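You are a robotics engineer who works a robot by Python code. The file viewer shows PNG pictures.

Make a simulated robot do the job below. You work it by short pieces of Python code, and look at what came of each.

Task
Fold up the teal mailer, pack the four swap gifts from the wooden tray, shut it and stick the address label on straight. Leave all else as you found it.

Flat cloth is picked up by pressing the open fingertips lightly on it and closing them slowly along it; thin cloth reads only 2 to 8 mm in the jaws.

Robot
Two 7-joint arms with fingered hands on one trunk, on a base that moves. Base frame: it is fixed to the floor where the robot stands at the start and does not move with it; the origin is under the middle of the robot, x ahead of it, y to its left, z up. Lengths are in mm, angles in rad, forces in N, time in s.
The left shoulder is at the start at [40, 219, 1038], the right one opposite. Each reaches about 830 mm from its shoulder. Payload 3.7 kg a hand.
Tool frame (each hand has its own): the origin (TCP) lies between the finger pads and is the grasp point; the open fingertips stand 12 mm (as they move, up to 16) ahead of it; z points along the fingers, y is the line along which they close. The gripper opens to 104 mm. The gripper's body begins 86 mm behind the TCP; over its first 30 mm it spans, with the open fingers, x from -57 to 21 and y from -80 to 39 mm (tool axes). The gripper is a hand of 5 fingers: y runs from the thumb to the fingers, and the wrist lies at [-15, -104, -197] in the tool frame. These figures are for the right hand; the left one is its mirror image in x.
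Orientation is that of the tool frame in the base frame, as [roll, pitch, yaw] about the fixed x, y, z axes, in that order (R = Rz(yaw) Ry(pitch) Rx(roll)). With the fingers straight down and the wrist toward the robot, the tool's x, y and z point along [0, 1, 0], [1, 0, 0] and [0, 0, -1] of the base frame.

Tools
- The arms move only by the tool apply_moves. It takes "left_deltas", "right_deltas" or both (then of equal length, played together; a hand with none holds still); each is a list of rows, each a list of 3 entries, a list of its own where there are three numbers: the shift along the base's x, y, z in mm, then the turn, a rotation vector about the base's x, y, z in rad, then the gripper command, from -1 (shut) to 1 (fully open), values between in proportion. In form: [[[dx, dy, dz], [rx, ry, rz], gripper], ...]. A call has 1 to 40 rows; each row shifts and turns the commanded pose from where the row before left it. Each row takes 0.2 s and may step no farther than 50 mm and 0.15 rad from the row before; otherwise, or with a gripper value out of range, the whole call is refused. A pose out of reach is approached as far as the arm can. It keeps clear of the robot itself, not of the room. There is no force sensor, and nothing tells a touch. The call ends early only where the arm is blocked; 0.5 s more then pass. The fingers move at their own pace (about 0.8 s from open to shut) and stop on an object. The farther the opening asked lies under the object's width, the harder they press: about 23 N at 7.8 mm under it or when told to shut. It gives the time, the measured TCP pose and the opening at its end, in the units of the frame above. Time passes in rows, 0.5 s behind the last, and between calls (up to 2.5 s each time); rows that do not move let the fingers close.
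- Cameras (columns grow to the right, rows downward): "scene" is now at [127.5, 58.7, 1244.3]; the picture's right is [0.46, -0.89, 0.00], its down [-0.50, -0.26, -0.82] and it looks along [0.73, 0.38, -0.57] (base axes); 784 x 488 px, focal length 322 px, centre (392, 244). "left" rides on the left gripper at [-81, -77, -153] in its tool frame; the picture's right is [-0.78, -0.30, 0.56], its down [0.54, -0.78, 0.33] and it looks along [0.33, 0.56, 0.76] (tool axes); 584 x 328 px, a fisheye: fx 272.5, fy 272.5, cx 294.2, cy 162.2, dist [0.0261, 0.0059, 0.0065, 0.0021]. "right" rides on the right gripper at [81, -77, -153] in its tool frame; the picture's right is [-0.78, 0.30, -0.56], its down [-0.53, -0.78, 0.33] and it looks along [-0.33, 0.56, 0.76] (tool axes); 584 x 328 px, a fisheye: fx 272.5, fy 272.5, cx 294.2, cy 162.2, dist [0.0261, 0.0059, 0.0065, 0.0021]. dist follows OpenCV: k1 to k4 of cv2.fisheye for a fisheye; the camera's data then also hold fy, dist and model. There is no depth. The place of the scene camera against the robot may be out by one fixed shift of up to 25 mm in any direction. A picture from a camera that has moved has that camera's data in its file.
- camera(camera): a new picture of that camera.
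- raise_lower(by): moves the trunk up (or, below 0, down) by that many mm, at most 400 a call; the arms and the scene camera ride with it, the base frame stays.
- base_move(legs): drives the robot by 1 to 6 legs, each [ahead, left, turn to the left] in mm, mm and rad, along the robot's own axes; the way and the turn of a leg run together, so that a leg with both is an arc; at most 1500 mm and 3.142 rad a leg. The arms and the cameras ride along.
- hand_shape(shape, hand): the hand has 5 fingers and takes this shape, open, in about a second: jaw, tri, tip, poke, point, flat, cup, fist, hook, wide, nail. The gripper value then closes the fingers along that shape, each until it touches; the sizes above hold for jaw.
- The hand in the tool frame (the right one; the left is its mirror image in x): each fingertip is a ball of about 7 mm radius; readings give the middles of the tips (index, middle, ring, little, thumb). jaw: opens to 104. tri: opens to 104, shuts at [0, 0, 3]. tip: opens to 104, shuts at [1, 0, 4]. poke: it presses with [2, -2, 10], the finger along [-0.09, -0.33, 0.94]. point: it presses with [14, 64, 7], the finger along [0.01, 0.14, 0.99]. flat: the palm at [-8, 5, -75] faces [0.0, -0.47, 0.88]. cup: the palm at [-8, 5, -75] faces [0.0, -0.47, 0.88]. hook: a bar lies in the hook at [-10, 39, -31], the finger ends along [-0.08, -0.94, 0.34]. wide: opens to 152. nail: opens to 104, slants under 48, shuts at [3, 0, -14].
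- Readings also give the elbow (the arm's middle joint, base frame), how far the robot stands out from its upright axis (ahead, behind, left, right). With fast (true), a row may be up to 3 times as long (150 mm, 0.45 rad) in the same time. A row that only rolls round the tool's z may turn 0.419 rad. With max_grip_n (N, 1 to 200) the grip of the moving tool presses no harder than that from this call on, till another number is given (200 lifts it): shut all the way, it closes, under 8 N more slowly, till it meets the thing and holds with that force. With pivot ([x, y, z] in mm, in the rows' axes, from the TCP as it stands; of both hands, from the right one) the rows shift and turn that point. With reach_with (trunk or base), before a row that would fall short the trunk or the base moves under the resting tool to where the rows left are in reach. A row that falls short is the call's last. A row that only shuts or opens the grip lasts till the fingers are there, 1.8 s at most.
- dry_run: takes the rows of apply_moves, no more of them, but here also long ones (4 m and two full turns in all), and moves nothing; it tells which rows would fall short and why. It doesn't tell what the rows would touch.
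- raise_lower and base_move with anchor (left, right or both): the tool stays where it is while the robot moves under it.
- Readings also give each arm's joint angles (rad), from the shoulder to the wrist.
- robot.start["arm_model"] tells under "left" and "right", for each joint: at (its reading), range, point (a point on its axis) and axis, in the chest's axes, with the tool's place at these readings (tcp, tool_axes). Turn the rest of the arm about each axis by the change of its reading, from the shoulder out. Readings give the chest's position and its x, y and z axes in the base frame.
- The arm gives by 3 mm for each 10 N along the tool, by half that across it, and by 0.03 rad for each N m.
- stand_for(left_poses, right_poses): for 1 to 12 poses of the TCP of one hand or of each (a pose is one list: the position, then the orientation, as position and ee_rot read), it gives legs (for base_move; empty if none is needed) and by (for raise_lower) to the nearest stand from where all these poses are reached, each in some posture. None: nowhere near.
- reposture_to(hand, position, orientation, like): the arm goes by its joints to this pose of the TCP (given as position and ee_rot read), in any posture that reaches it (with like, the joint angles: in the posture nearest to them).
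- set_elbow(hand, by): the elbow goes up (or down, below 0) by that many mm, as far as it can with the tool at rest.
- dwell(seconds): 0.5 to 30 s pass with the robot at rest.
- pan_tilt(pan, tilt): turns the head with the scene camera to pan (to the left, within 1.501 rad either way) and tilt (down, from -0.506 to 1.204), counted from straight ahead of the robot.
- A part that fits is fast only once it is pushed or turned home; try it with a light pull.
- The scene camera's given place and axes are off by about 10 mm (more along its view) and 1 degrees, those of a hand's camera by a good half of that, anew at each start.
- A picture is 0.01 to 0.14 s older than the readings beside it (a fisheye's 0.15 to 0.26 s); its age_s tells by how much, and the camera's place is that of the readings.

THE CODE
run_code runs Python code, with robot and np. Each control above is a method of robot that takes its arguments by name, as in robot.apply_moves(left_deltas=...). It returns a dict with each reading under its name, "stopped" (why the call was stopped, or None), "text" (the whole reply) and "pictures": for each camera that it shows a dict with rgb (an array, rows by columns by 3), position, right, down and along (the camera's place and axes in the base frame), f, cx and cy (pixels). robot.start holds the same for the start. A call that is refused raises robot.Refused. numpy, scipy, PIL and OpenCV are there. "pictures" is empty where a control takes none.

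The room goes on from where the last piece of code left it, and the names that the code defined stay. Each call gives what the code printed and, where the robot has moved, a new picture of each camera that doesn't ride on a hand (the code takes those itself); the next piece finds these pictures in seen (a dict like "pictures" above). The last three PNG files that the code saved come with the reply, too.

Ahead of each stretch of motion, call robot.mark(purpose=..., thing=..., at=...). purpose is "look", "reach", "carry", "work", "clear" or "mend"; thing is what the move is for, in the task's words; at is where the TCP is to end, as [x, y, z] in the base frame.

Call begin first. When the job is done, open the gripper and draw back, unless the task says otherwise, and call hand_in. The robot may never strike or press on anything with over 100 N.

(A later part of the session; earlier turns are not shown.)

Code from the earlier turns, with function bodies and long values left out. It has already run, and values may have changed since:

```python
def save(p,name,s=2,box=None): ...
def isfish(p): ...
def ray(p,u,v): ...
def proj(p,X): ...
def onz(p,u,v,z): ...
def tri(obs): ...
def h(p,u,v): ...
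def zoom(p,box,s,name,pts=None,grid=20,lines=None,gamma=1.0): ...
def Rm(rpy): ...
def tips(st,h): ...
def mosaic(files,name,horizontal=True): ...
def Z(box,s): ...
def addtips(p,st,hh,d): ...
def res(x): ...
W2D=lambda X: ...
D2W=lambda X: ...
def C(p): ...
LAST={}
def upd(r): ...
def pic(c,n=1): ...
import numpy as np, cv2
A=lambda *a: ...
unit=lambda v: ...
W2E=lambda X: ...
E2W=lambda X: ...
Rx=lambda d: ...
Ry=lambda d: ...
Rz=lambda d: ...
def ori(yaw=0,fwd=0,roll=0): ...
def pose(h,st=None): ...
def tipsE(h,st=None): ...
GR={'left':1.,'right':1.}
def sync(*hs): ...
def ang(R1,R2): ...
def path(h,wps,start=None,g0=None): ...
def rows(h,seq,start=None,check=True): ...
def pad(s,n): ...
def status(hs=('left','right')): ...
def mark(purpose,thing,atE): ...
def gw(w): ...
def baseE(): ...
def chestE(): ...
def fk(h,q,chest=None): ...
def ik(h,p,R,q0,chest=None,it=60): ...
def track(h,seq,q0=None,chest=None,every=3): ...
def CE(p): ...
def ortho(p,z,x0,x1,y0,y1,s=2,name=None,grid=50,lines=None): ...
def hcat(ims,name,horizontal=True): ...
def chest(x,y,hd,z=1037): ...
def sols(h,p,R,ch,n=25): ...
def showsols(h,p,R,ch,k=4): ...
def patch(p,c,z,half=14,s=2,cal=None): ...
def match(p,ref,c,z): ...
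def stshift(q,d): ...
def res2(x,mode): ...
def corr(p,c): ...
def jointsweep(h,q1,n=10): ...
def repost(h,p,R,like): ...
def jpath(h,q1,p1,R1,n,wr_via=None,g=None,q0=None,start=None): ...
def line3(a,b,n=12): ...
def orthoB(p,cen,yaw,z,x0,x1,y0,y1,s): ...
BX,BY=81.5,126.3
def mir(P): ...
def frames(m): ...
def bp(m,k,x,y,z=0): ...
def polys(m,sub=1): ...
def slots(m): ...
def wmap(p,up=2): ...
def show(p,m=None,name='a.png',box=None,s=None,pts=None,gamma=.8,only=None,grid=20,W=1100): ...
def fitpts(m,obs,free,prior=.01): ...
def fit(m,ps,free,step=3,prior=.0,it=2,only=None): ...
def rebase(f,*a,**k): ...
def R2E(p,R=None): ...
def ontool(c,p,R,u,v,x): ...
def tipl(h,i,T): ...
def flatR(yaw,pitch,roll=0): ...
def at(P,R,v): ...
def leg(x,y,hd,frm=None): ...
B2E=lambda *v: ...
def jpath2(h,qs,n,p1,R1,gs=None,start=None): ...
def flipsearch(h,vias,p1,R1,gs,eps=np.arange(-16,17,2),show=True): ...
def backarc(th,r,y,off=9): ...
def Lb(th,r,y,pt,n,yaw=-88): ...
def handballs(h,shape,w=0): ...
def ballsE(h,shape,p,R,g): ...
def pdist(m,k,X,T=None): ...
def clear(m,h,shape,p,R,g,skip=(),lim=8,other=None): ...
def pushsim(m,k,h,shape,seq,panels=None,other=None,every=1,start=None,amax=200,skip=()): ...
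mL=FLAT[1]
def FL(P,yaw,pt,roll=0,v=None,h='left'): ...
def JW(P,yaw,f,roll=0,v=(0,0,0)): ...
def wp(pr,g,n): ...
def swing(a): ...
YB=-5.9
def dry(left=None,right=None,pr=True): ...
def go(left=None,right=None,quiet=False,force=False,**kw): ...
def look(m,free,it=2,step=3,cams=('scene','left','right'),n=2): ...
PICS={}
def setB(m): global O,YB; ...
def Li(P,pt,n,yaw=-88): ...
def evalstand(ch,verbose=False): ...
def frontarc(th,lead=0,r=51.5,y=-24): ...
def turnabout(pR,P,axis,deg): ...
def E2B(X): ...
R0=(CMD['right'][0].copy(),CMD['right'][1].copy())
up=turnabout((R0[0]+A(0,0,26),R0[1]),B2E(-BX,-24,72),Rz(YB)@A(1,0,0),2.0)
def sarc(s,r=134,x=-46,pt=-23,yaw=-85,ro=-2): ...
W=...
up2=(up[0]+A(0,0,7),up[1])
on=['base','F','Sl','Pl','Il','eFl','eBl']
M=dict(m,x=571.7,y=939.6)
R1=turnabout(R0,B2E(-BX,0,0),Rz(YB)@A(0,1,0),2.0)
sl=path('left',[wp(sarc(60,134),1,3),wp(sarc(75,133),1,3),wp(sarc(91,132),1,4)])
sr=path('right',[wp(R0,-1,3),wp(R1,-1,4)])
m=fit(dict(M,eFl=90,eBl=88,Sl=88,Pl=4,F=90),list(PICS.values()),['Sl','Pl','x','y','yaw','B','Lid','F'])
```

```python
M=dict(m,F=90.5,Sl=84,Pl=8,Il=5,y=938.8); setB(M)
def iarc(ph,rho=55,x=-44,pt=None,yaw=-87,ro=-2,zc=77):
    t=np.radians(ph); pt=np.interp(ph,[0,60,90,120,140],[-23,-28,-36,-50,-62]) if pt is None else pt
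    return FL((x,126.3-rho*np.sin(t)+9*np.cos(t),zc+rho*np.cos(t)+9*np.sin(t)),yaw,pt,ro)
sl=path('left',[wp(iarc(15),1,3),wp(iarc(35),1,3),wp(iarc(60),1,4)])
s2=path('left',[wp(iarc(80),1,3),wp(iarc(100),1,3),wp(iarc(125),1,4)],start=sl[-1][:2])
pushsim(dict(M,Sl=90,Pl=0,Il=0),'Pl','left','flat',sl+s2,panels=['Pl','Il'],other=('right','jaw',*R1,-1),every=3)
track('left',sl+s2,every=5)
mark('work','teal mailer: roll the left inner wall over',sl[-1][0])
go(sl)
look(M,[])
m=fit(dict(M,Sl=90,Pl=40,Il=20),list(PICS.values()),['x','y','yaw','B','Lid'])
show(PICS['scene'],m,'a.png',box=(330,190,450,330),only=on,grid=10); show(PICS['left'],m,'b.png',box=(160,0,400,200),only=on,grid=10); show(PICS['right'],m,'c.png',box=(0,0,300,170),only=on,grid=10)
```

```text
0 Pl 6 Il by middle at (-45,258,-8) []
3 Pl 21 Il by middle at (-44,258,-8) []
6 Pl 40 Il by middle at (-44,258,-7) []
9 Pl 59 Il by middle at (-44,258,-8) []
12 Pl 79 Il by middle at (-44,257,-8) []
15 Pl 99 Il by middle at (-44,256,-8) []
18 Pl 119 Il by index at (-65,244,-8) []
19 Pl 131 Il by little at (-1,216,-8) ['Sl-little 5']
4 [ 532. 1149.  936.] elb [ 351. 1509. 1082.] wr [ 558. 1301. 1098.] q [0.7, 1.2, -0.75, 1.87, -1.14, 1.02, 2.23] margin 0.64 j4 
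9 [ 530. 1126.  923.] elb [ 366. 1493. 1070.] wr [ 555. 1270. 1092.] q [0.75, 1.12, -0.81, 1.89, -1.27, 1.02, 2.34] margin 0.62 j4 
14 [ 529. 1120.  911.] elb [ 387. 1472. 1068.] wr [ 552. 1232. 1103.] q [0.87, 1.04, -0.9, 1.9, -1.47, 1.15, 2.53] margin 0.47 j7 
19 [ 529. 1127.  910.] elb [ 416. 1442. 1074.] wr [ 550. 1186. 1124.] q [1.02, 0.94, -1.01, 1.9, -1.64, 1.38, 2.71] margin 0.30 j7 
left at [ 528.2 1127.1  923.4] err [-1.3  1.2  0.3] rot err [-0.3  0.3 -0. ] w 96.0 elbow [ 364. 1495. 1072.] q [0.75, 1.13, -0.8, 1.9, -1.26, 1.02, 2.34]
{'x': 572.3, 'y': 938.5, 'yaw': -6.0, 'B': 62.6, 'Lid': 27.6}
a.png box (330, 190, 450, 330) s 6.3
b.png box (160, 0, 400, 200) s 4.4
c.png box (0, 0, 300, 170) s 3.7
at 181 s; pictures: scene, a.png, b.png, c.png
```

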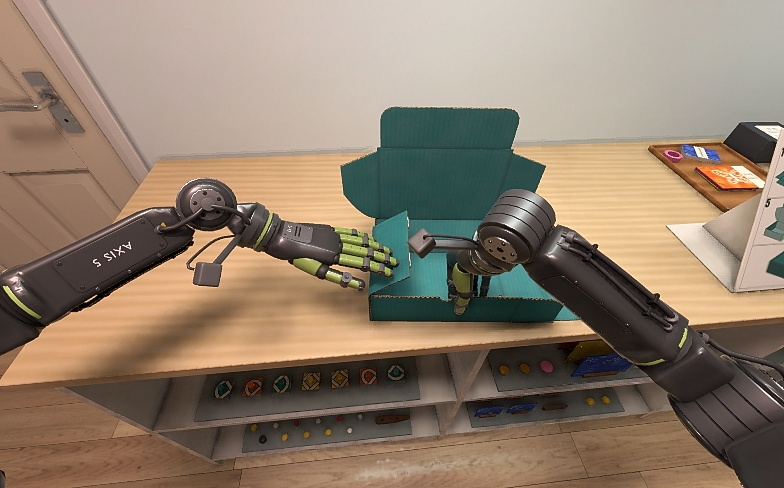

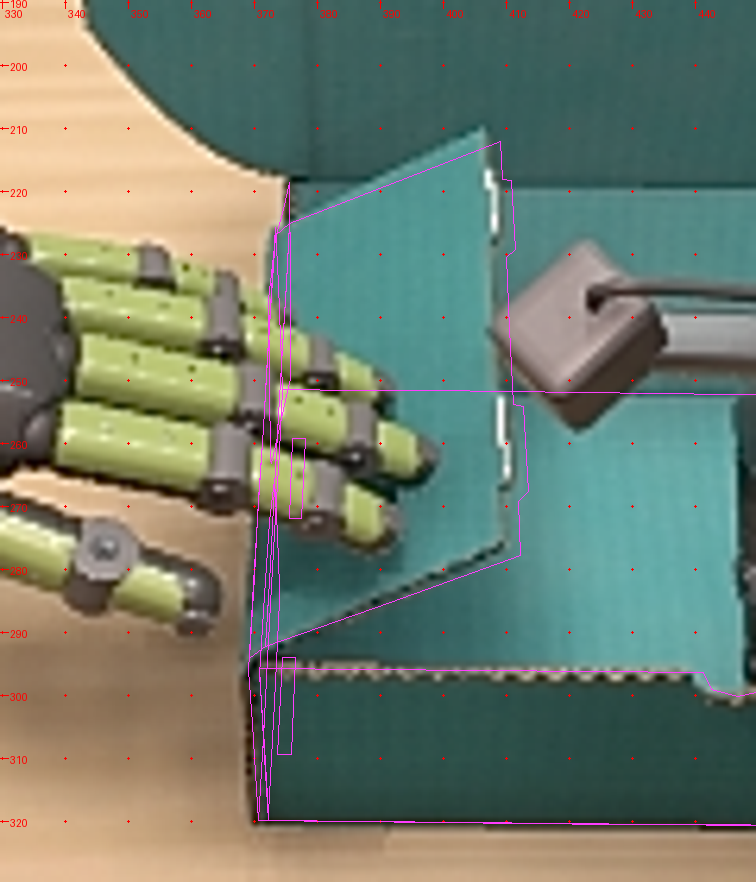

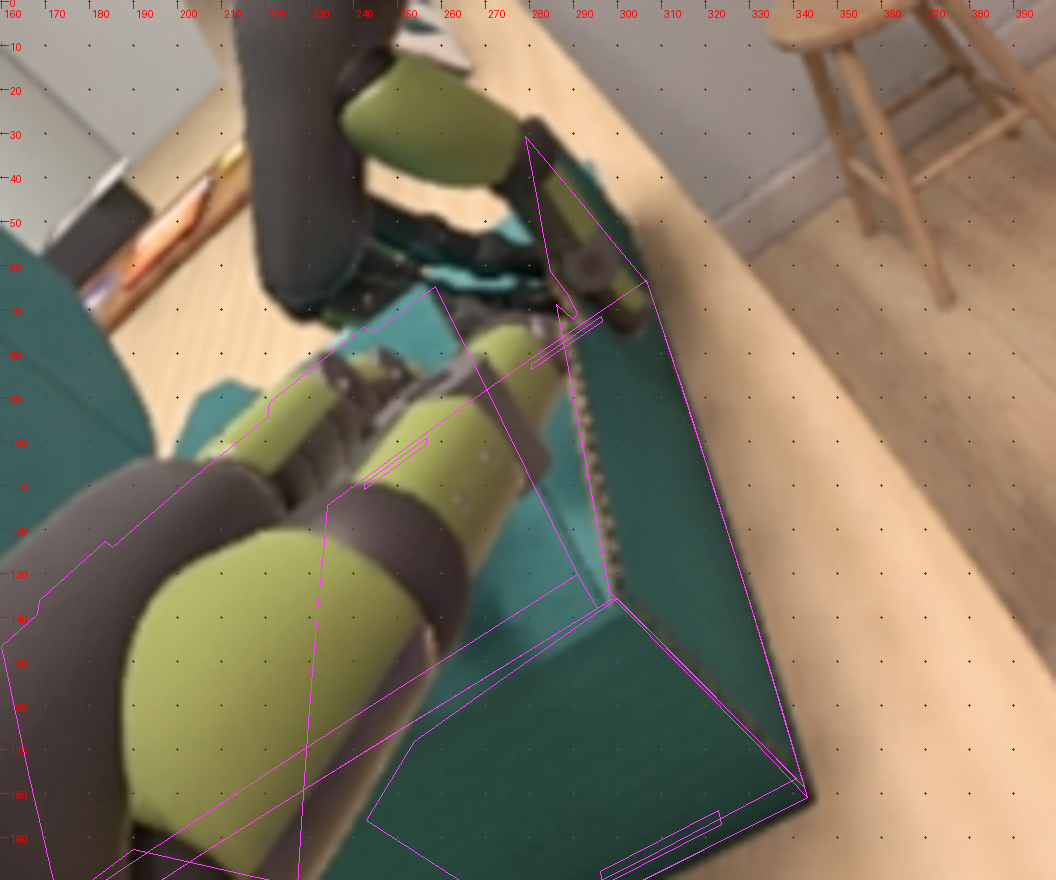

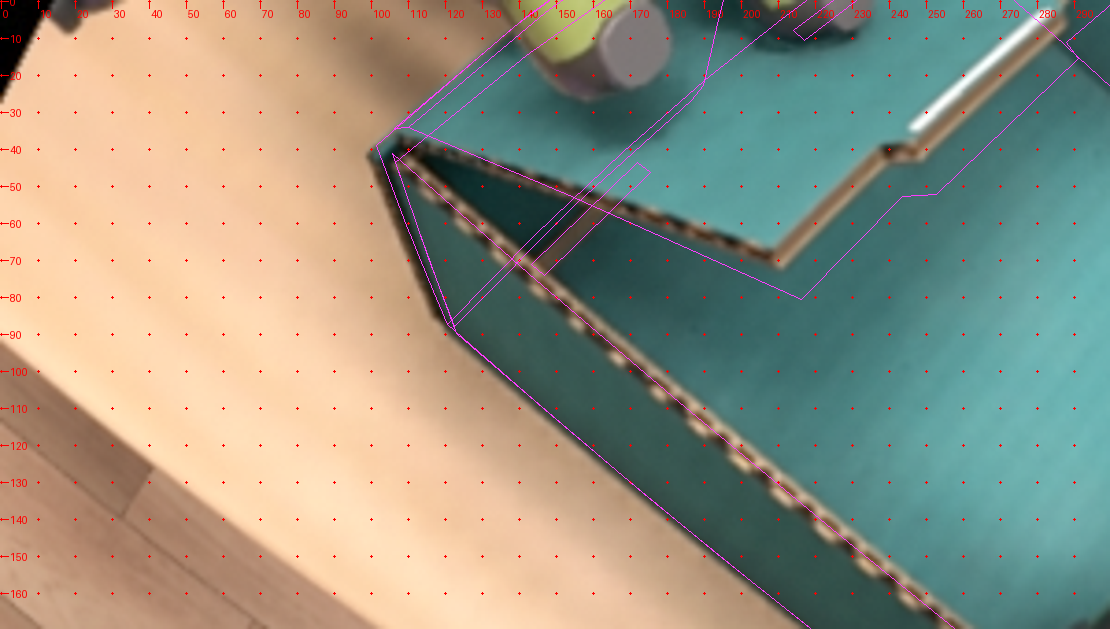

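```python
M=dict(m); setB(M)
sl=path('left',[wp(iarc(80),1,3),wp(iarc(100),1,3),wp(iarc(122,pt=-52),1,4)])
mark('work','teal mailer: roll the left inner wall over',sl[-1][0])
go(sl)
look(M,[])
m=fit(dict(M,Sl=90,Pl=80,Il=42,B=80),list(PICS.values()),['x','y','yaw','B','Lid'])
show(PICS['scene'],m,'a.png',box=(330,190,450,330),only=on,grid=10); show(PICS['left'],m,'b.png',box=(160,0,400,200),only=on,grid=10); show(PICS['right'],m,'c.png',box=(0,0,300,170),only=on,grid=10)
status()
```

```text
left at [ 530.5 1123.1  925.2] err [ 1.  -2.5 14.9] rot err [-6.1 -1.6  0.3] w 0.0 elbow [ 405. 1454. 1075.] q [0.98, 0.99, -0.94, 1.93, -1.58, 1.29, 2.66]
{'x': 572.2, 'y': 938.0, 'yaw': -5.8, 'B': 69.8, 'Lid': 26.0}
a.png box (330, 190, 450, 330) s 6.3
b.png box (160, 0, 400, 200) s 4.4
c.png box (0, 0, 300, 170) s 3.7
left at [ 530.5 1123.1  925.2] err [ 1.  -2.5 14.9] rot err [-6.1 -1.6  0.3] w 0.0 elbow [ 405. 1454. 1075.] q [0.98, 0.99, -0.94, 1.93, -1.58, 1.29, 2.66]
right at [490.7 925.4 901.7] err [-0.3  2.8  3.9] rot err [-0.2 -0.8 -0.3] w 0.1 elbow [ 271.  699. 1010.] q [0.99, 0.26, -1.02, 1.76, 0.77, -1.76, 0.84]
at 184 s; pictures: scene, a.png, b.png, c.png
```

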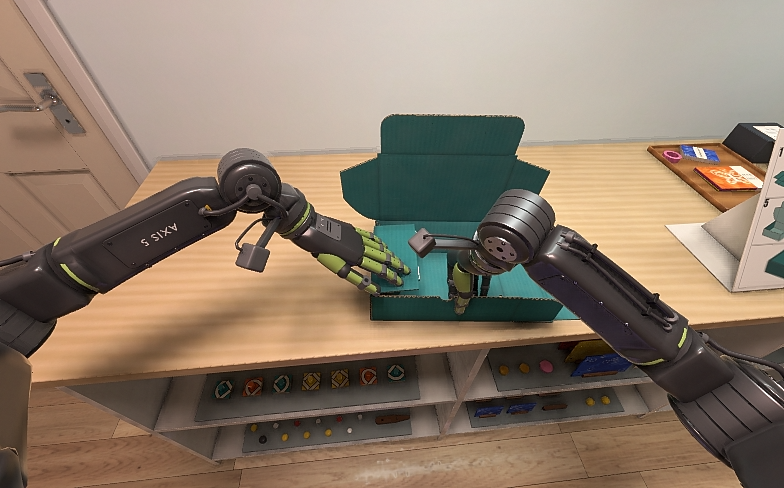

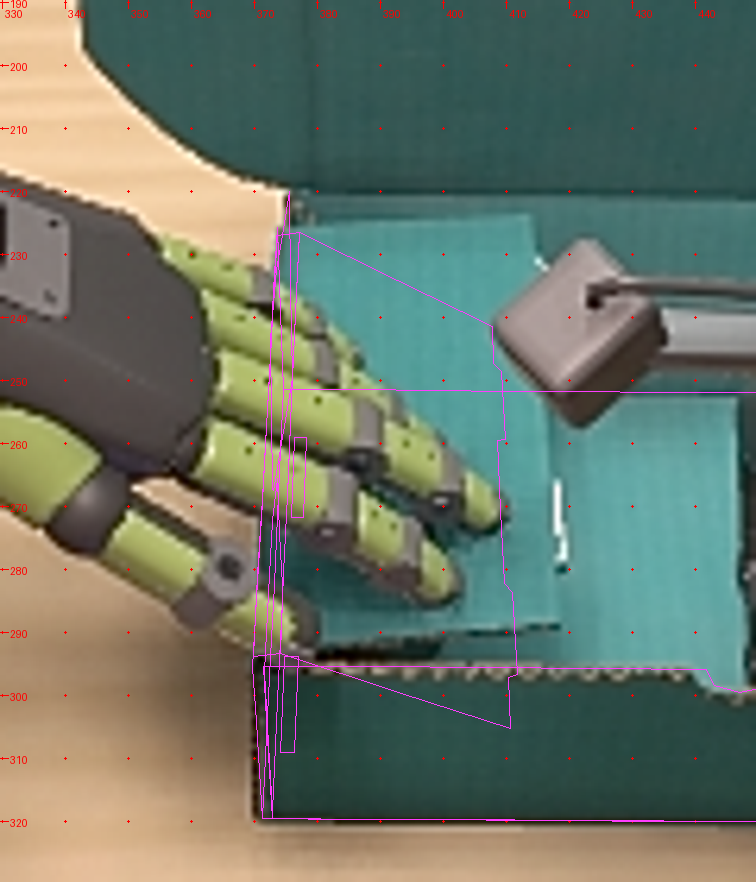

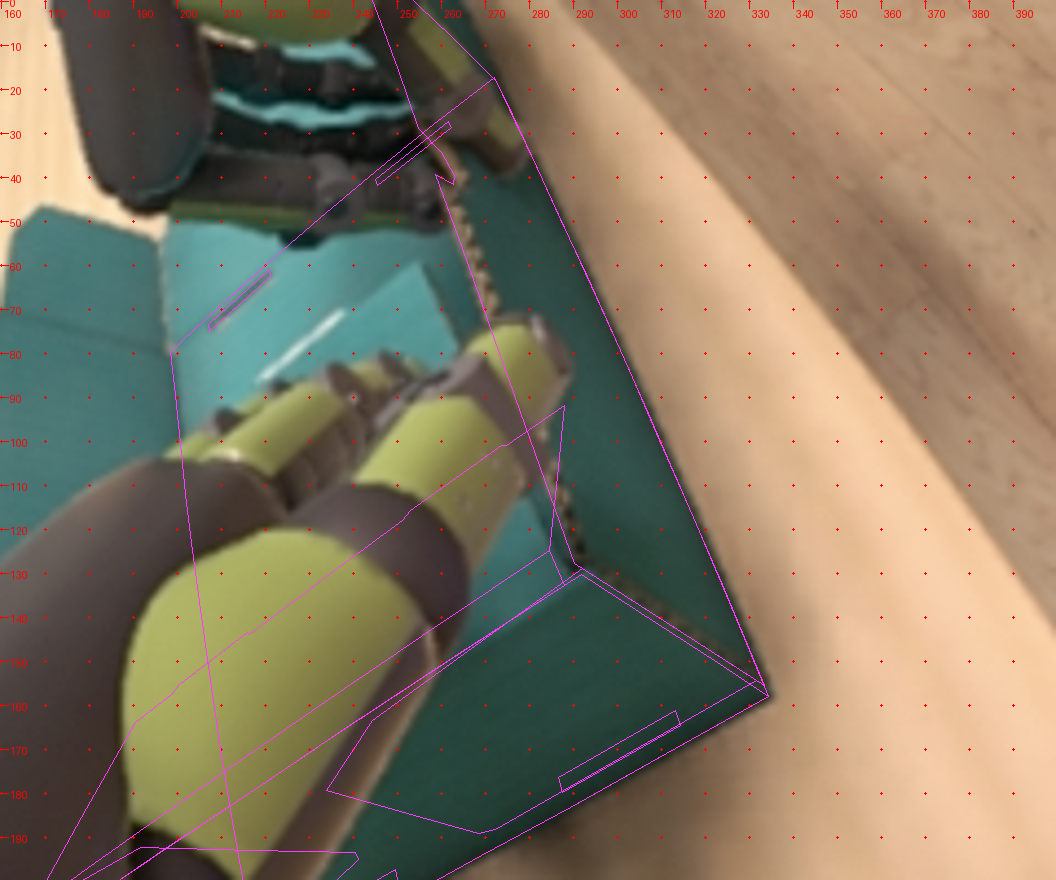

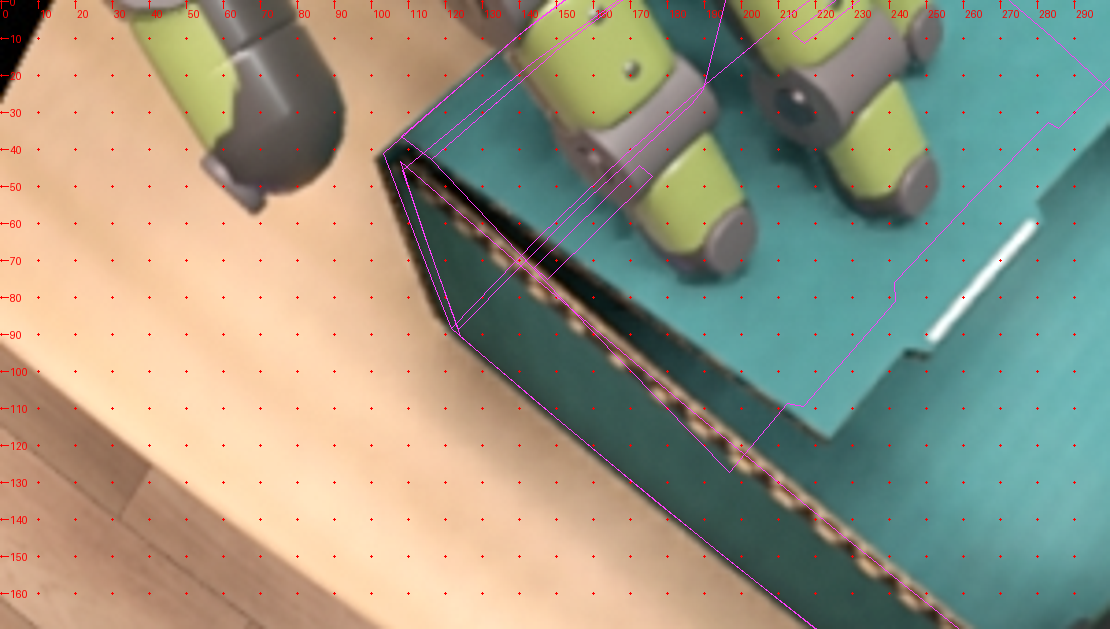

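```python
pS,pL,pR=PICS['scene'],PICS['left'],PICS['right']
s=6.3; 
obs=[(pS,'Il',78-2.5,281,330+531/s,190+213/s),(pS,'Il',-75.5,281,330+558/s,190+625/s),(pR,'Il',-75.5,281,828/3.7,440/3.7),(pL,'Il',-75.5,281,160+421/4.4,262/4.4),
     (pR,'Il',-78,208.5,404/3.7,145/3.7),(pR,'Sl',-81.5,201.5,378/3.7,158/3.7)]
m2=fitpts(dict(m,Pl=60,Il=25),obs,['Sl','Pl','Il'])
m3=fit(m2,[pS,pL],['B','Lid','Wl','Wr','T'],it=3)
print(E2B(tipsE('left')).round(1), pdist(m3,'Il',tipsE('left'))[0].round(1))
show(pS,m3,'a.png',box=(330,100,570,260),only=['B','Lid','T','Wl','Wr','eBl','Il'],grid=10)
show(pS,None,'b.png',box=(360,205,400,240),grid=0,gamma=.6)
show(pR,m3,'c.png',box=(80,10,160,70),only=['Sl','Pl','Il'],grid=10,gamma=.6)
```

```text
{'Sl': 90.1, 'Pl': 47.1, 'Il': 37.9} res [-0.6  0.3 -0.6 -0.4 -1.4 -0.1 -1.   0.8  4.1 -1.5  1.3 -1.6]
{'B': 70.0, 'Lid': 26.0, 'Wl': 14.2, 'Wr': 2.2, 'T': -1.8}
[[-64.4  79.1  89.3]
 [-41.6  66.1  89.4]
 [-20.4  81.6  89.2]
 [ -0.7 106.5 102.6]
 [-96.1 115.3 114.6]] [ 3.8  2.7  3.9 19.3 36.7]
a.png box (330, 100, 570, 260) s 4.6
b.png box (360, 205, 400, 240) s 25.1
c.png box (80, 10, 160, 70) s 13.8
at 184 s; pictures: a.png, b.png, c.png
```

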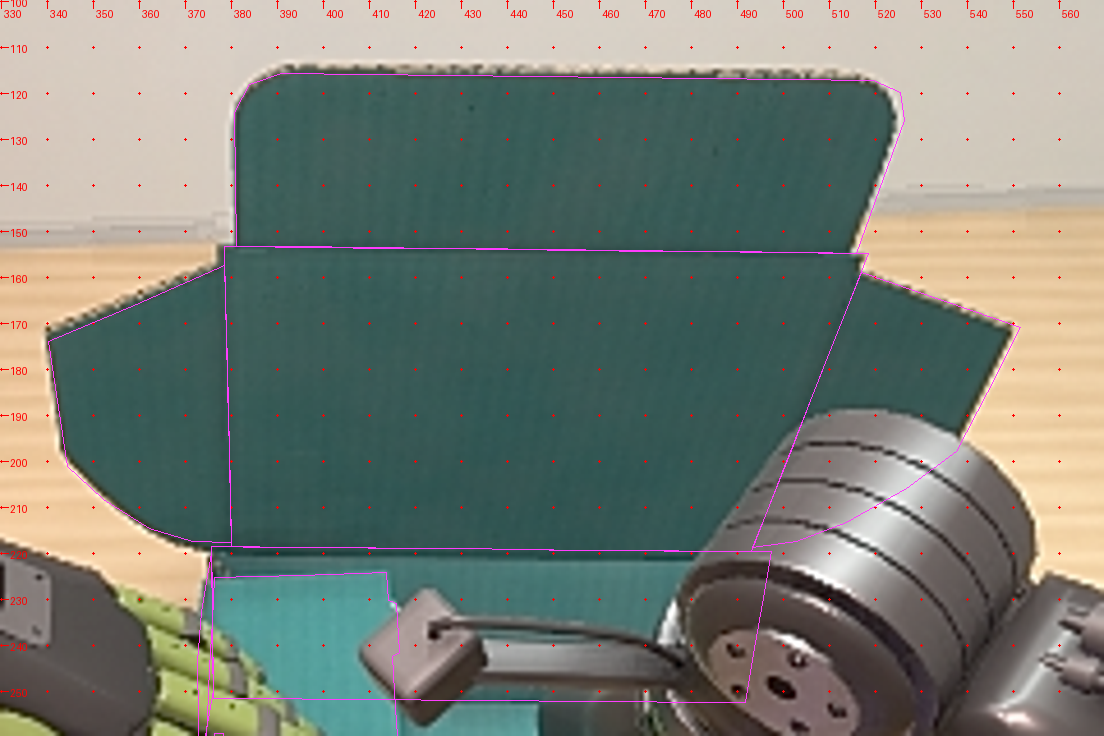

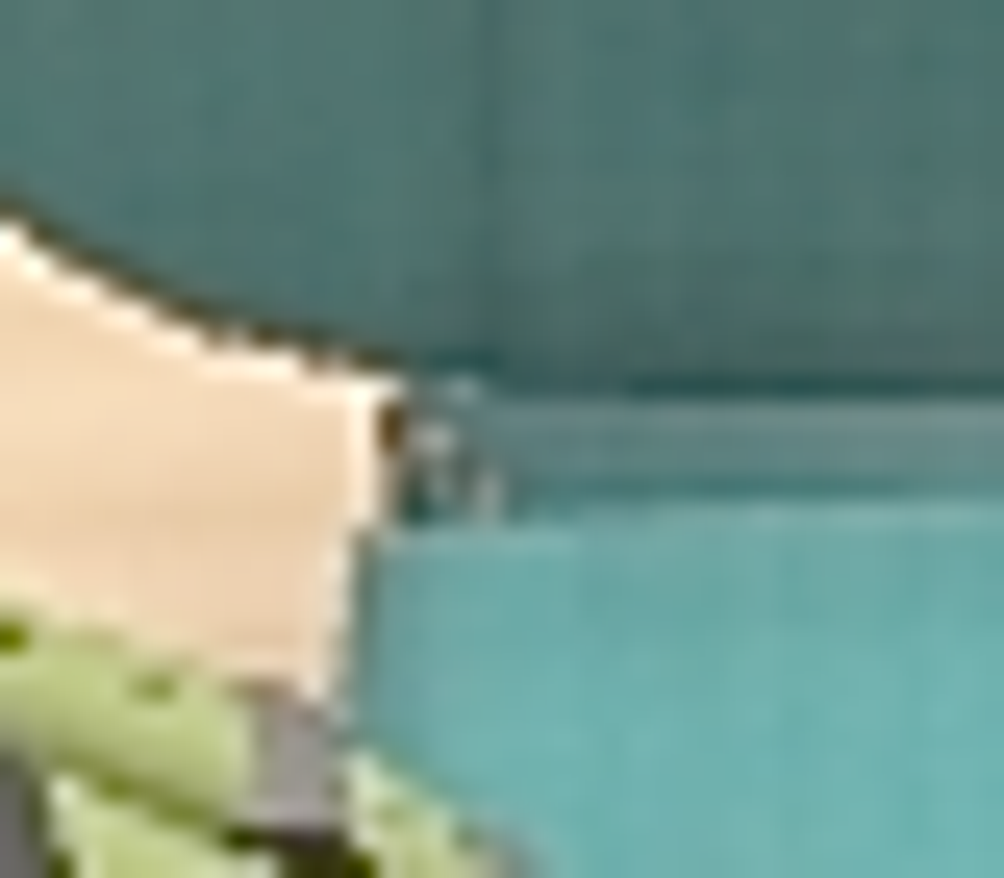

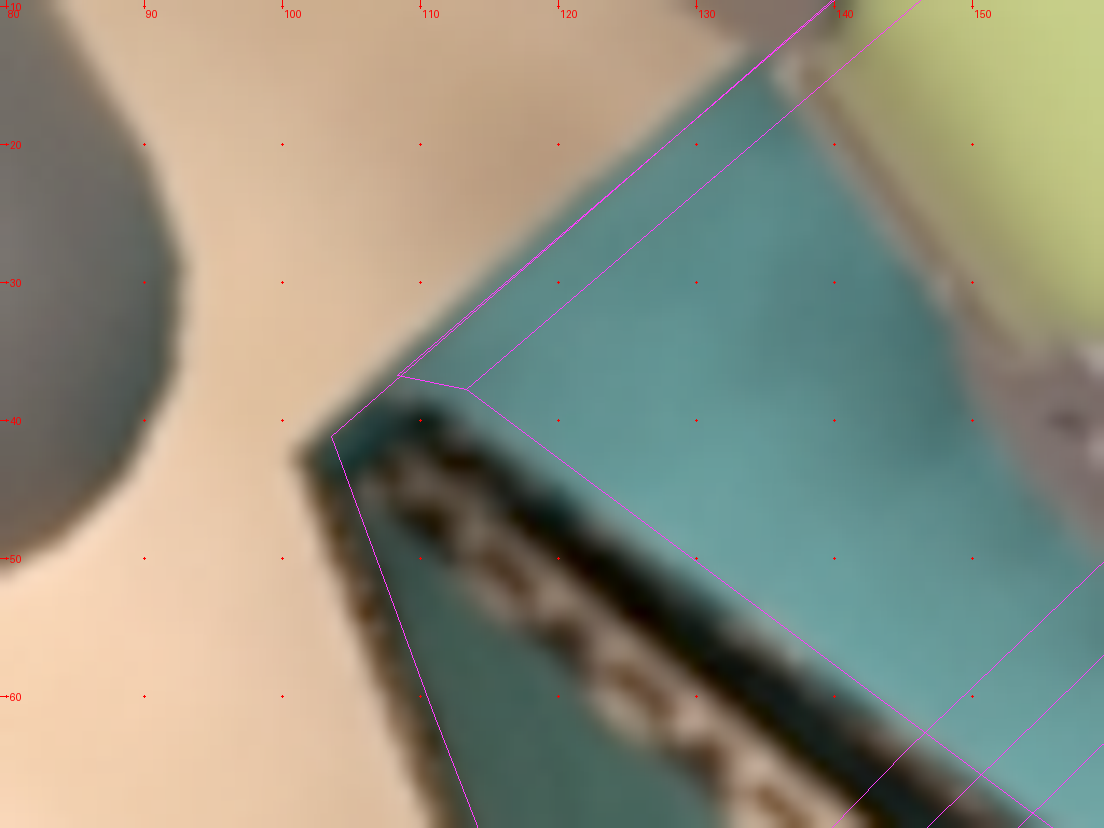

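```python
M=dict(m3,Sl=45,Pl=42,Il=0,Wl=10,Wr=0,T=0,eFl=80,eBl=64); setB(M)
PRE=JW((-35,224,114),-87,58)
W=[wp(iarc(80),1,2),wp(iarc(45),1,3),wp(FL((-44,150,128),-87,-18,-2),1,2),wp(FL((-40,210,140),-87,-6,0),1,3),wp(PRE,1,4)]
sl=path('left',W); track('left',sl,every=3)
for i,(p,R,g) in enumerate(sl[6:]): print(i+6,E2B(p+R@mL).round(0),clear(M,'left','flat',p,R,g))
print(clear(M,'left','jaw',*PRE,1,lim=30))
mark('clear','teal mailer: left inner wall',sl[-1][0])
go(sl)
r=upd(robot.hand_shape(shape='jaw',hand='left')); GR['left']=1
look(M,[])
m=fit(M,list(PICS.values()),['Sl','Pl','x','y','yaw','B','Lid'])
show(PICS['scene'],m,'a.png',box=(280,170,450,330),only=on,grid=10); show(PICS['left'],m,'b.png',box=(0,0,584,328),only=on,grid=0); show(PICS['right'],m,'c.png',box=(0,0,300,170),only=on,grid=10)
status()
```

```text
2 [ 529. 1121.  921.] elb [ 373. 1486. 1068.] wr [ 553. 1256. 1098.] q [0.8, 1.09, -0.84, 1.89, -1.35, 1.07, 2.42] margin 0.59 j7 
5 [ 532. 1156.  927.] elb [ 342. 1515. 1080.] wr [ 558. 1316. 1081.] q [0.64, 1.21, -0.73, 1.84, -1.06, 0.99, 2.12] margin 0.67 j4 
8 [ 544. 1221.  917.] elb [ 310. 1537. 1089.] wr [ 569. 1410. 1034.] q [0.37, 1.31, -0.58, 1.64, -0.61, 1.07, 1.59] margin 0.87 j4 
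11 [ 554. 1213.  931.] elb [ 311. 1524. 1056.] wr [ 580. 1427.  992.] q [0.3, 1.2, -0.5, 1.49, -0.39, 1.19, 1.4] margin 0.82 j6 
13 [ 560. 1164.  966.] elb [ 320. 1503. 1026.] wr [ 586. 1386.  982.] q [0.33, 1.08, -0.48, 1.51, -0.31, 1.16, 1.4] margin 0.85 j6 
6 [-44. 150. 128.] ['Il-index -8']
7 [-43. 175. 132.] ['Il-middle -7']
8 [-42. 197. 135.] ['Il-middle 4']
9 [-40. 210. 140.] []
10 [-37. 215. 151.] []
11 [-33. 213. 169.] []
12 [-28. 203. 190.] []
13 [-23. 184. 214.] []
['Il-index 19']
Traceback (most recent call last):
  File "code100", line 9, in <module>
    go(sl)
    ~~^^^^
AssertionError: ('left', 0, np.float64(5.515324581035467), np.float64(0.1629066637183554))
at 184 s; pictures: none, as the robot has not moved
```

```python
W=[wp(iarc(80),1,3),wp(iarc(45),1,3),wp(FL((-44,150,121),-87,-19,-2),1,2),wp(FL((-40,214,116),-87,-10,0),1,3),wp(FL((-36,222,160),-87,2,0),1,2),wp(PRE,1,3)]
sl=path('left',W)
for i,(p,R,g) in enumerate(sl[7:]): print(i+7,E2B(p+R@mL).round(0),clear(M,'left','flat',p,R,g))
mark('clear','teal mailer: left inner wall',sl[-1][0])
go(sl)
r=upd(robot.hand_shape(shape='jaw',hand='left')); GR['left']=1
look(M,[])
m=fit(M,list(PICS.values()),['Sl','Pl','x','y','yaw','B','Lid'])
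show(PICS['scene'],m,'a.png',box=(280,170,450,330),only=on,grid=10); show(PICS['left'],m,'b.png',box=(0,0,584,328),only=on,grid=0); show(PICS['right'],m,'c.png',box=(0,0,300,170),only=on,grid=10)
status()
```

```text
7 [-44. 150. 121.] ['Il-index -8']
8 [-43. 176. 118.] ['Il-middle -7']
9 [-42. 201. 115.] []
10 [-40. 214. 116.] []
11 [-38. 219. 135.] []
12 [-36. 222. 160.] []
13 [-33. 218. 179.] []
14 [-29. 204. 197.] []
15 [-23. 184. 214.] []
left at [ 558.1 1164.1  967.4] err [-2.  -0.2  1.4] rot err [ 0.   0.3 -0.2] w 0.0 elbow [ 315. 1504. 1029.] q [0.32, 1.09, -0.48, 1.53, -0.3, 1.14, 1.4]
{'Sl': 46.5, 'Pl': 45.7, 'x': 572.0, 'y': 938.5, 'yaw': -5.7, 'B': 68.8, 'Lid': 24.5}
a.png box (280, 170, 450, 330) s 5.5
b.png box (0, 0, 584, 328) s 1.9
c.png box (0, 0, 300, 170) s 3.7
left at [ 558.1 1164.6  966.9] err [-2.   0.3  0.9] rot err [0.1 0.3 0. ] w 98.3 elbow [ 315. 1504. 1029.] q [0.32, 1.09, -0.48, 1.53, -0.3, 1.14, 1.4]
right at [492.4 924.6 900.8] err [1.5 2.  3. ] rot err [-0.2 -0.6 -0. ] w 0.1 elbow [ 270.  700. 1009.] q [1.0, 0.26, -1.02, 1.76, 0.78, -1.76, 0.84]
at 189 s; pictures: scene, a.png, b.png, c.png
```

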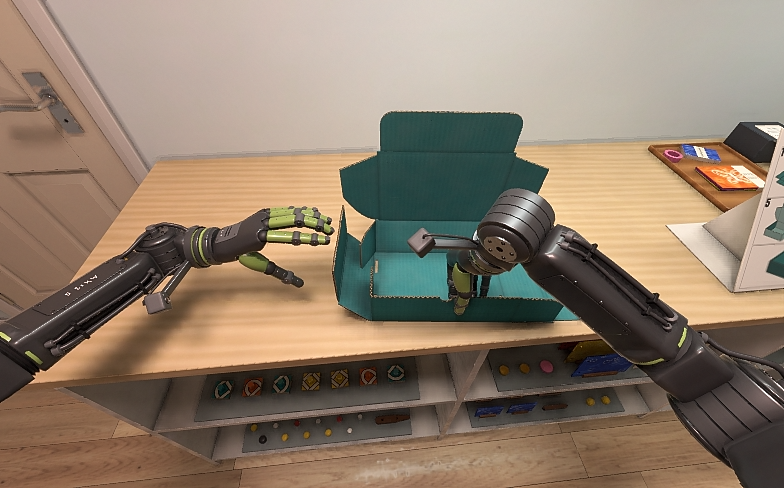

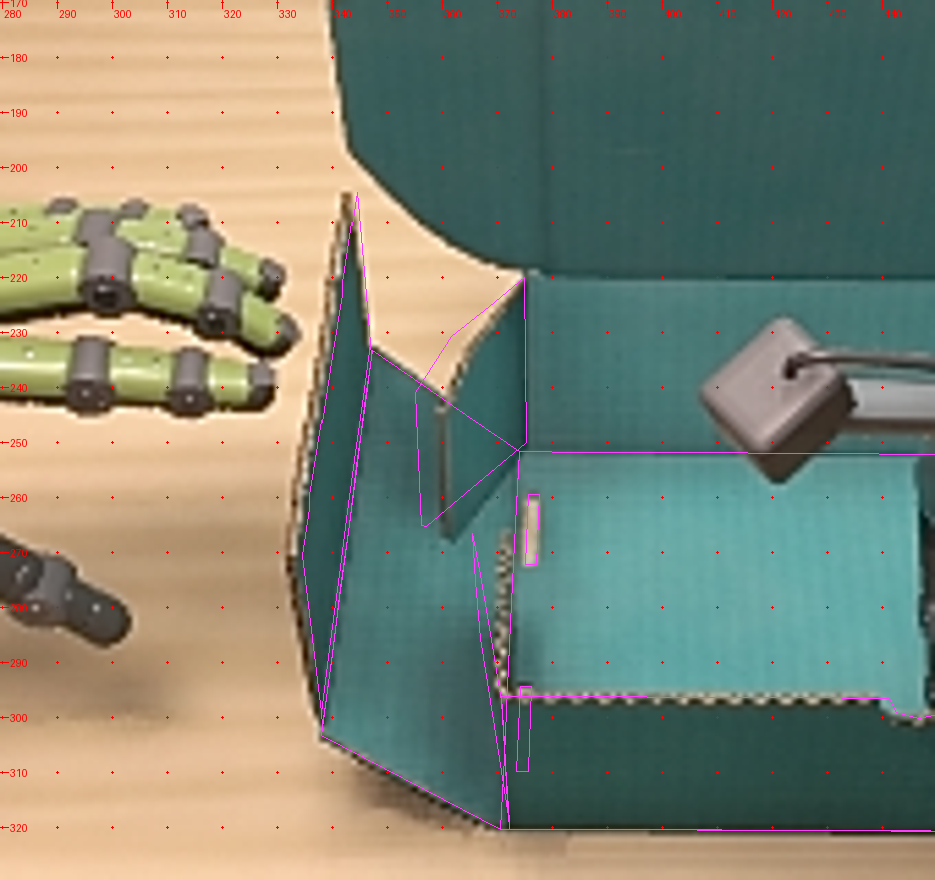

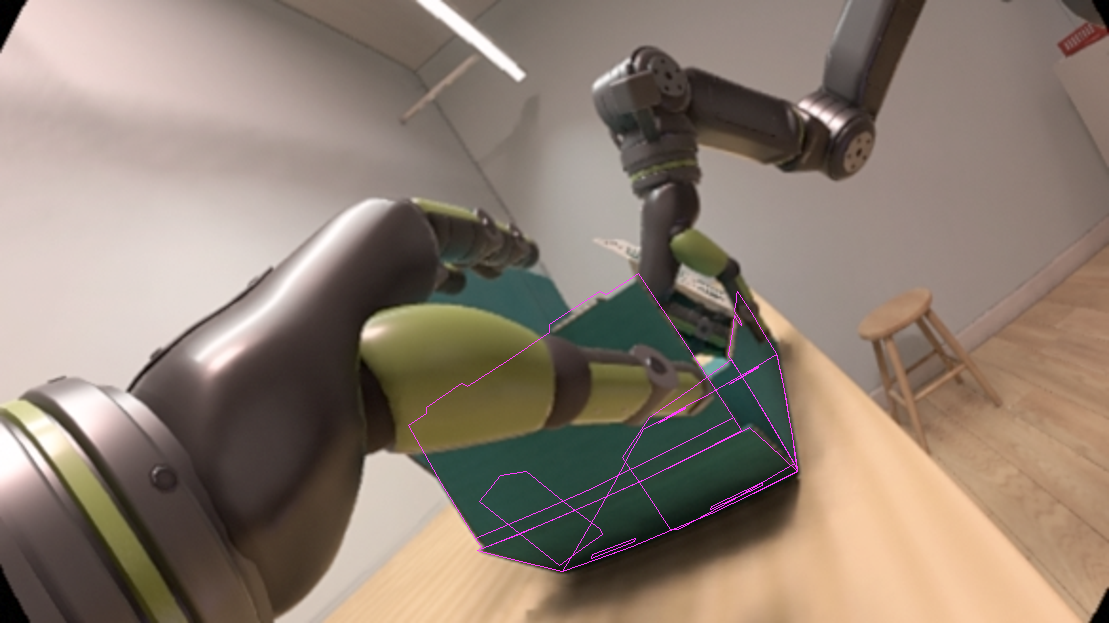

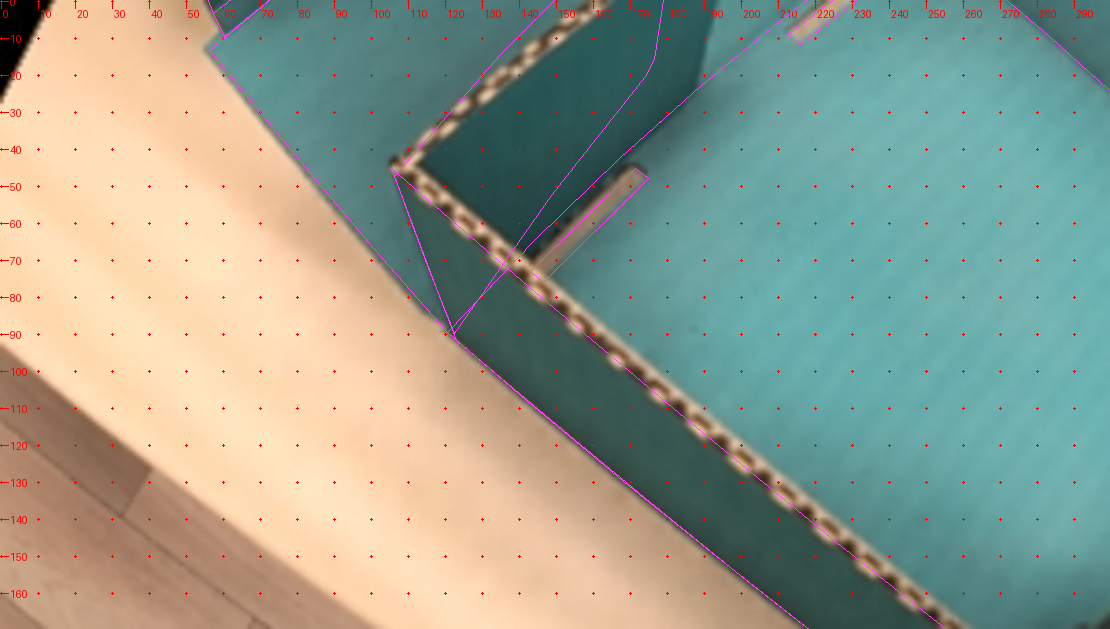

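```python
M=dict(m,eBl=70,eFl=87); setB(M)
print(LAST['left_fingertips'])
def grip2(T,Fg,x=-35,yaw=-88.,sg=1,roll=0):
    "jaw pose from the thumb's and the fingers' (y,z) in the box frame; sg=-1 mirrors for the right wall"
    T,Fg=A(T),A(Fg); d=Fg-T; D=np.linalg.norm(d); f=np.degrees(np.arctan2(d[1],-d[0]))+np.degrees(1/D); w=D-15
    p,R=JW((x,sg*T[0],T[1]),sg*yaw,f,roll,v=(0,-8-w/2,3)); return p,R,gw(w)
def fing(Fg,f,D=83.4,**k):
    t=np.radians(f); return grip2(A(Fg)+D*A(np.cos(t),-np.sin(t)),Fg,**k)
K=[fing((207,128),57),fing((187,115),56),fing((148,123),52),fing((106,118),46),fing((80,104),38),fing((65,91),32.3)]
sl=path('left',[(*k,n) for k,n in zip(K,(3,1,2,2,2,3))])
sl=[(p,R,K[0][2]) for p,R,g in sl]
track('left',sl,every=4)
for k,(s_,ph) in zip(K,((46,45),(46,45),(60,54),(75,65),(85,75),(90,83))): print(clear(dict(M,Sl=s_,Pl=ph,eBl=85,eFl=90),'left','jaw',*k,other=('right','jaw',*R1,-1)))
mark('work','teal mailer: roll the left inner wall over',sl[-1][0])
go(sl)
look(M,[])
print(LAST['left_fingertips'],E2B(tipsE('left')).round(1))
m=fit(dict(M,Sl=90,Pl=82,eBl=100,eFl=90),list(PICS.values()),['x','y','yaw','B','Lid'])
show(PICS['scene'],m,'a.png',box=(330,190,450,330),only=on,grid=10); show(PICS['left'],m,'b.png',box=(100,0,500,300),only=on,grid=0); show(PICS['right'],m,'c.png',box=(0,0,300,170),only=on,grid=10)
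```

```text
[[-6.3, 59.2, 2.9], [11.3, 63.3, 4.0], [28.2, 65.3, -1.4], [43.6, 60.1, -21.8], [-9.8, -52.9, 3.9]]
3 [ 559. 1154.  935.] elb [ 326. 1492. 1013.] wr [ 588. 1375.  956.] q [0.34, 1.03, -0.52, 1.47, -0.35, 1.17, 1.36] margin 0.84 j6 
7 [ 552. 1078.  943.] elb [ 354. 1477. 1022.] wr [ 581. 1292. 1002.] q [0.54, 1.01, -0.7, 1.66, -0.6, 0.89, 1.61] margin 0.85 j4 
11 [ 549. 1045.  927.] elb [ 382. 1462. 1039.] wr [ 576. 1242. 1029.] q [0.75, 0.98, -0.91, 1.73, -0.88, 0.78, 1.9] margin 0.79 j4 
12 [ 548. 1043.  924.] elb [ 386. 1460. 1042.] wr [ 576. 1237. 1033.] q [0.78, 0.98, -0.94, 1.73, -0.92, 0.77, 1.95] margin 0.78 j4 
[]
['Il-index 0']
['Il-index -0']
['Il-index 0']
['Sl-thumb 6', 'Il-index 0']
['eFl-thumb 3', 'Sl-thumb 0', 'Il-index -1']
left at [ 549.9 1048.4  932.9] err [1.4 5.3 9. ] rot err [-1.3 -0.3  0.5] w 67.7 elbow [ 380. 1464. 1046.] q [0.78, 0.99, -0.93, 1.74, -0.9, 0.77, 1.93]
[[-6.7, 41.0, 4.8], [11.8, 39.4, 2.3], [27.4, 42.3, 0.4], [43.5, 44.1, -13.5], [-0.7, -41.3, 3.4]] [[-38.1  70.3 100. ]
 [-19.8  73.9 101.3]
 [ -4.1  73.2 104.6]
 [ 11.6  80.3 117.2]
 [-34.9 139.3  54.8]]
{'x': 572.2, 'y': 938.5, 'yaw': -5.8, 'B': 67.2, 'Lid': 25.8}
a.png box (330, 190, 450, 330) s 6.3
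b.png box (100, 0, 500, 300) s 2.8
c.png box (0, 0, 300, 170) s 3.7
at 192 s; pictures: scene, a.png, b.png, c.png
```

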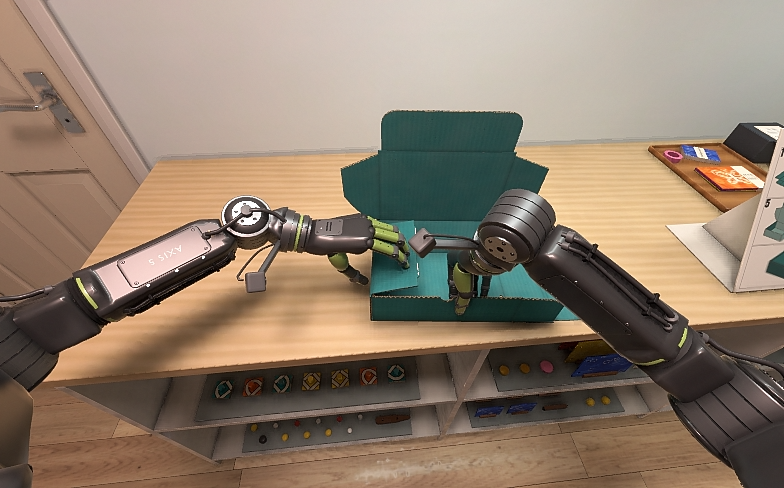

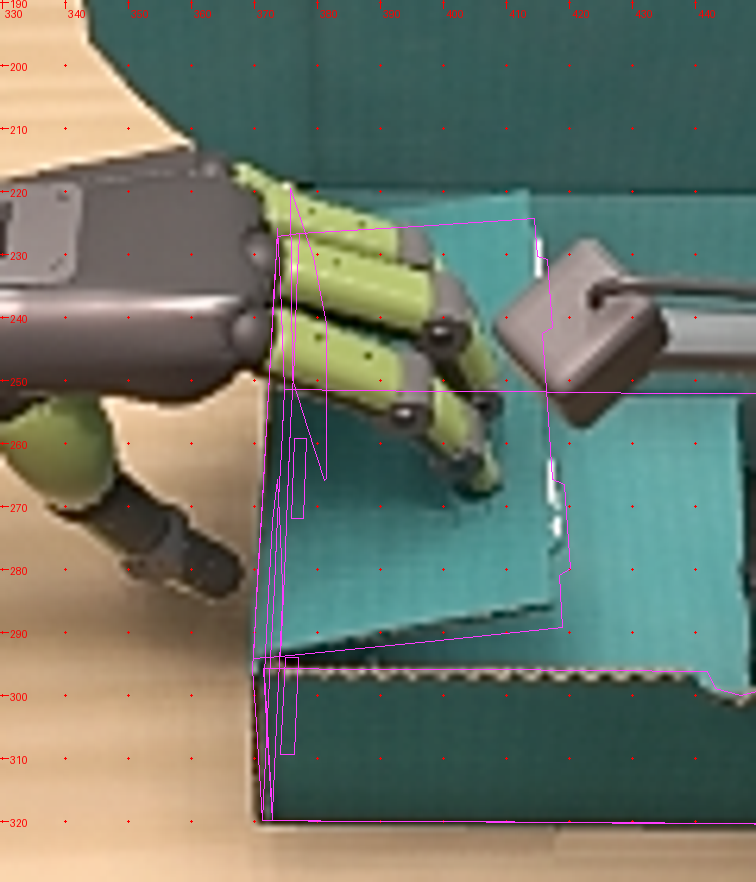

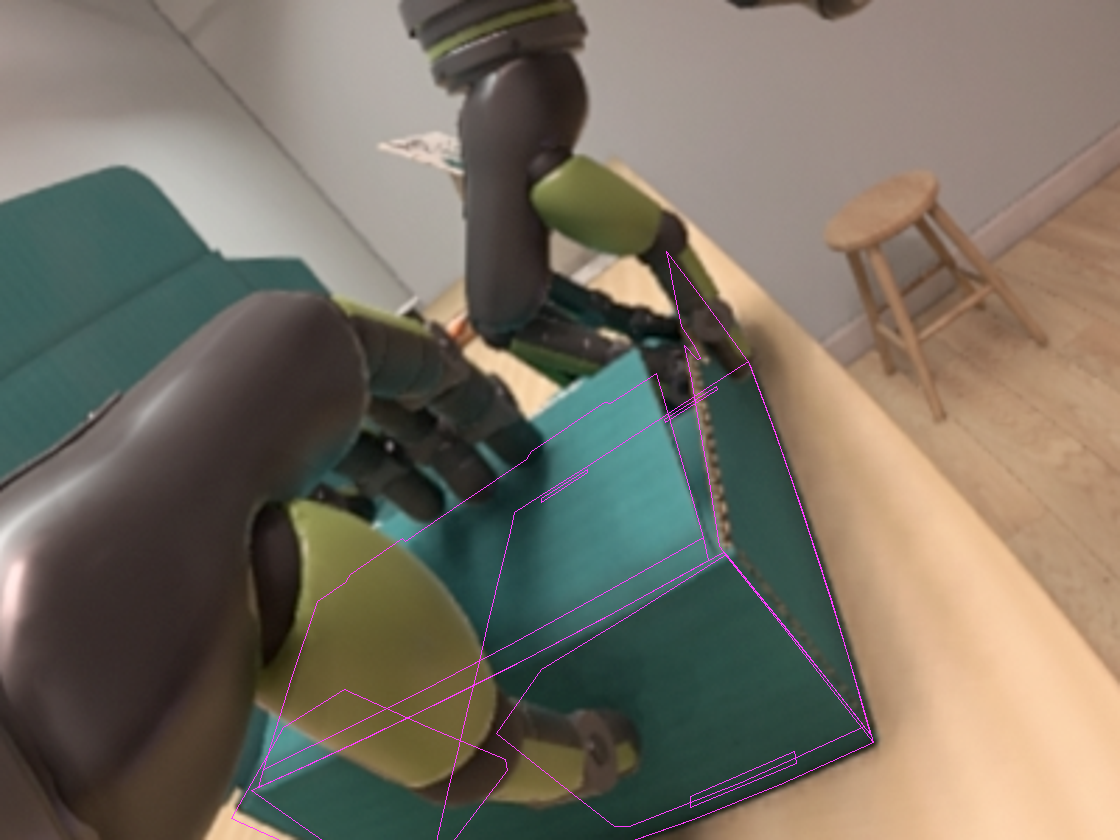

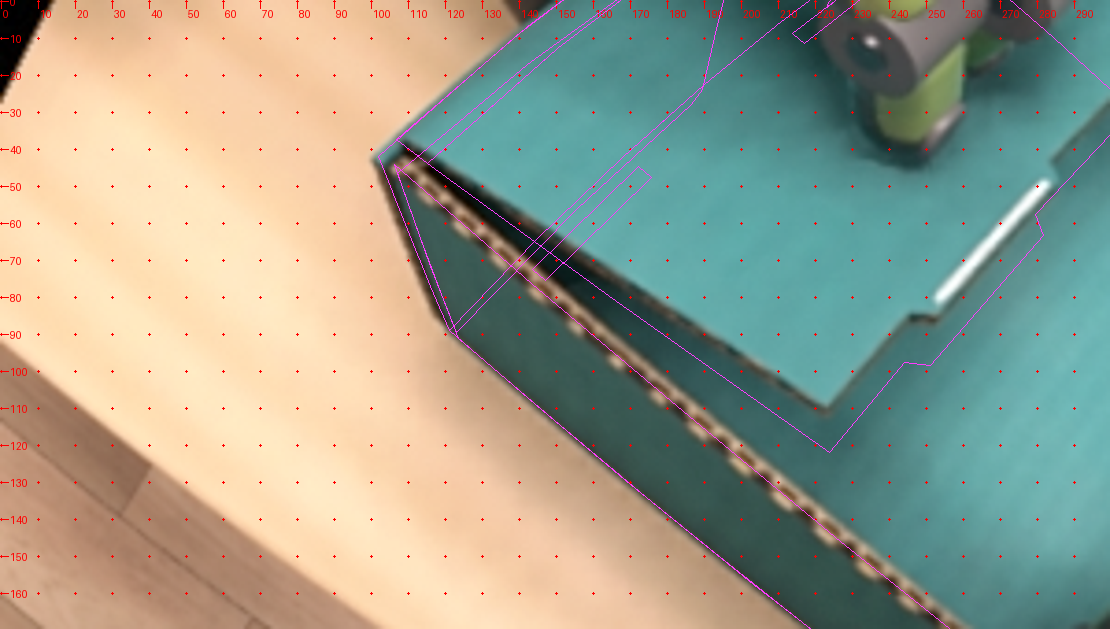

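```python
M=dict(m,Pl=75); setB(M)
g68=GR['left']
k=fing((68,101.5),36); LH=(k[0],k[1],g68)
sl=path('left',[(*LH,3)])
def wingpt(m,h=112,y=-152): 
    return E2B(bp(m,'Lid',157+h,y,-9))
def hookR(m,w=50,f=3,dz=0,dx=0):
    P=wingpt(m); return JW((P[0]+dx,P[1],P[2]+dz),4,f,0,v=(0,7+w/2,4))
print(wingpt(M),wingpt(dict(M,B=86,Lid=38)))
p0,Q0=pose('right')
Wr_=[(R1[0],R1[1],-1,3),(p0+A(0,0,2),R1[1],gw(36),3),wp(JW((-80,-32,105),0,-8),gw(50),3),wp(JW((-30,-150,215),2,0),gw(50),5),wp(hookR(M,dz=58,dx=10),gw(50),4),wp(hookR(M,dx=6),gw(50),3)]
sr=path('right',Wr_); track('right',sr,every=4)
for i,(p,R,g) in enumerate(sr[6:]): print(i+6,E2B(p).round(0),clear(dict(M,F=82),'right','jaw',p,R,g,other=('left','jaw',*LH)))
dry(sl,sr)
```

```text
[ 113.9 -152.   181.9] [  31.6 -152.   173.2]
3 [491. 923. 898.] elb [ 270.  703. 1009.] wr [ 452.  905. 1118.] q [0.99, 0.26, -1.02, 1.74, 0.78, -1.76, 0.83] margin 0.25 j6 
7 [490. 920. 935.] elb [ 271.  694. 1020.] wr [ 425.  909. 1149.] q [1.03, 0.28, -1.01, 1.87, 0.73, -1.81, 0.94] margin 0.20 j6 
11 [ 505.  838. 1030.] elb [ 258.  644. 1065.] wr [ 411.  830. 1233.] q [1.16, 0.45, -0.83, 1.93, 0.85, -1.83, 0.81] margin 0.18 j6 
15 [ 594.  781. 1086.] elb [ 280.  653. 1105.] wr [ 484.  771. 1280.] q [1.3, 0.39, -0.76, 1.54, 0.84, -1.66, 0.5] margin 0.34 j6 
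19 [ 647.  776. 1065.] elb [ 296.  674. 1107.] wr [ 532.  765. 1256.] q [1.32, 0.31, -0.79, 1.3, 0.79, -1.5, 0.39] margin 0.51 j6 
20 [ 644.  776. 1036.] elb [ 288.  671. 1089.] wr [ 529.  765. 1228.] q [1.26, 0.33, -0.81, 1.34, 0.77, -1.46, 0.41] margin 0.55 j6 
6 [-79. -23.  62.] ['F-thumb 6']
7 [-80. -27.  83.] []
8 [-80. -32. 105.] []
9 [-77. -47. 127.] []
10 [-68. -75. 153.] []
11 [ -57. -107.  178.] []
12 [ -43. -135.  200.] []
13 [ -30. -150.  215.] []
14 [  -4. -154.  225.] []
15 [  37. -155.  234.] []
16 [  75. -155.  240.] []
17 [  92. -154.  242.] []
18 [  92. -154.  234.] []
19 [  91. -154.  213.] []
20 [  88. -154.  184.] ['Wr-index 6']
dry: ['every row is in reach']
at 192 s; pictures: scene
```

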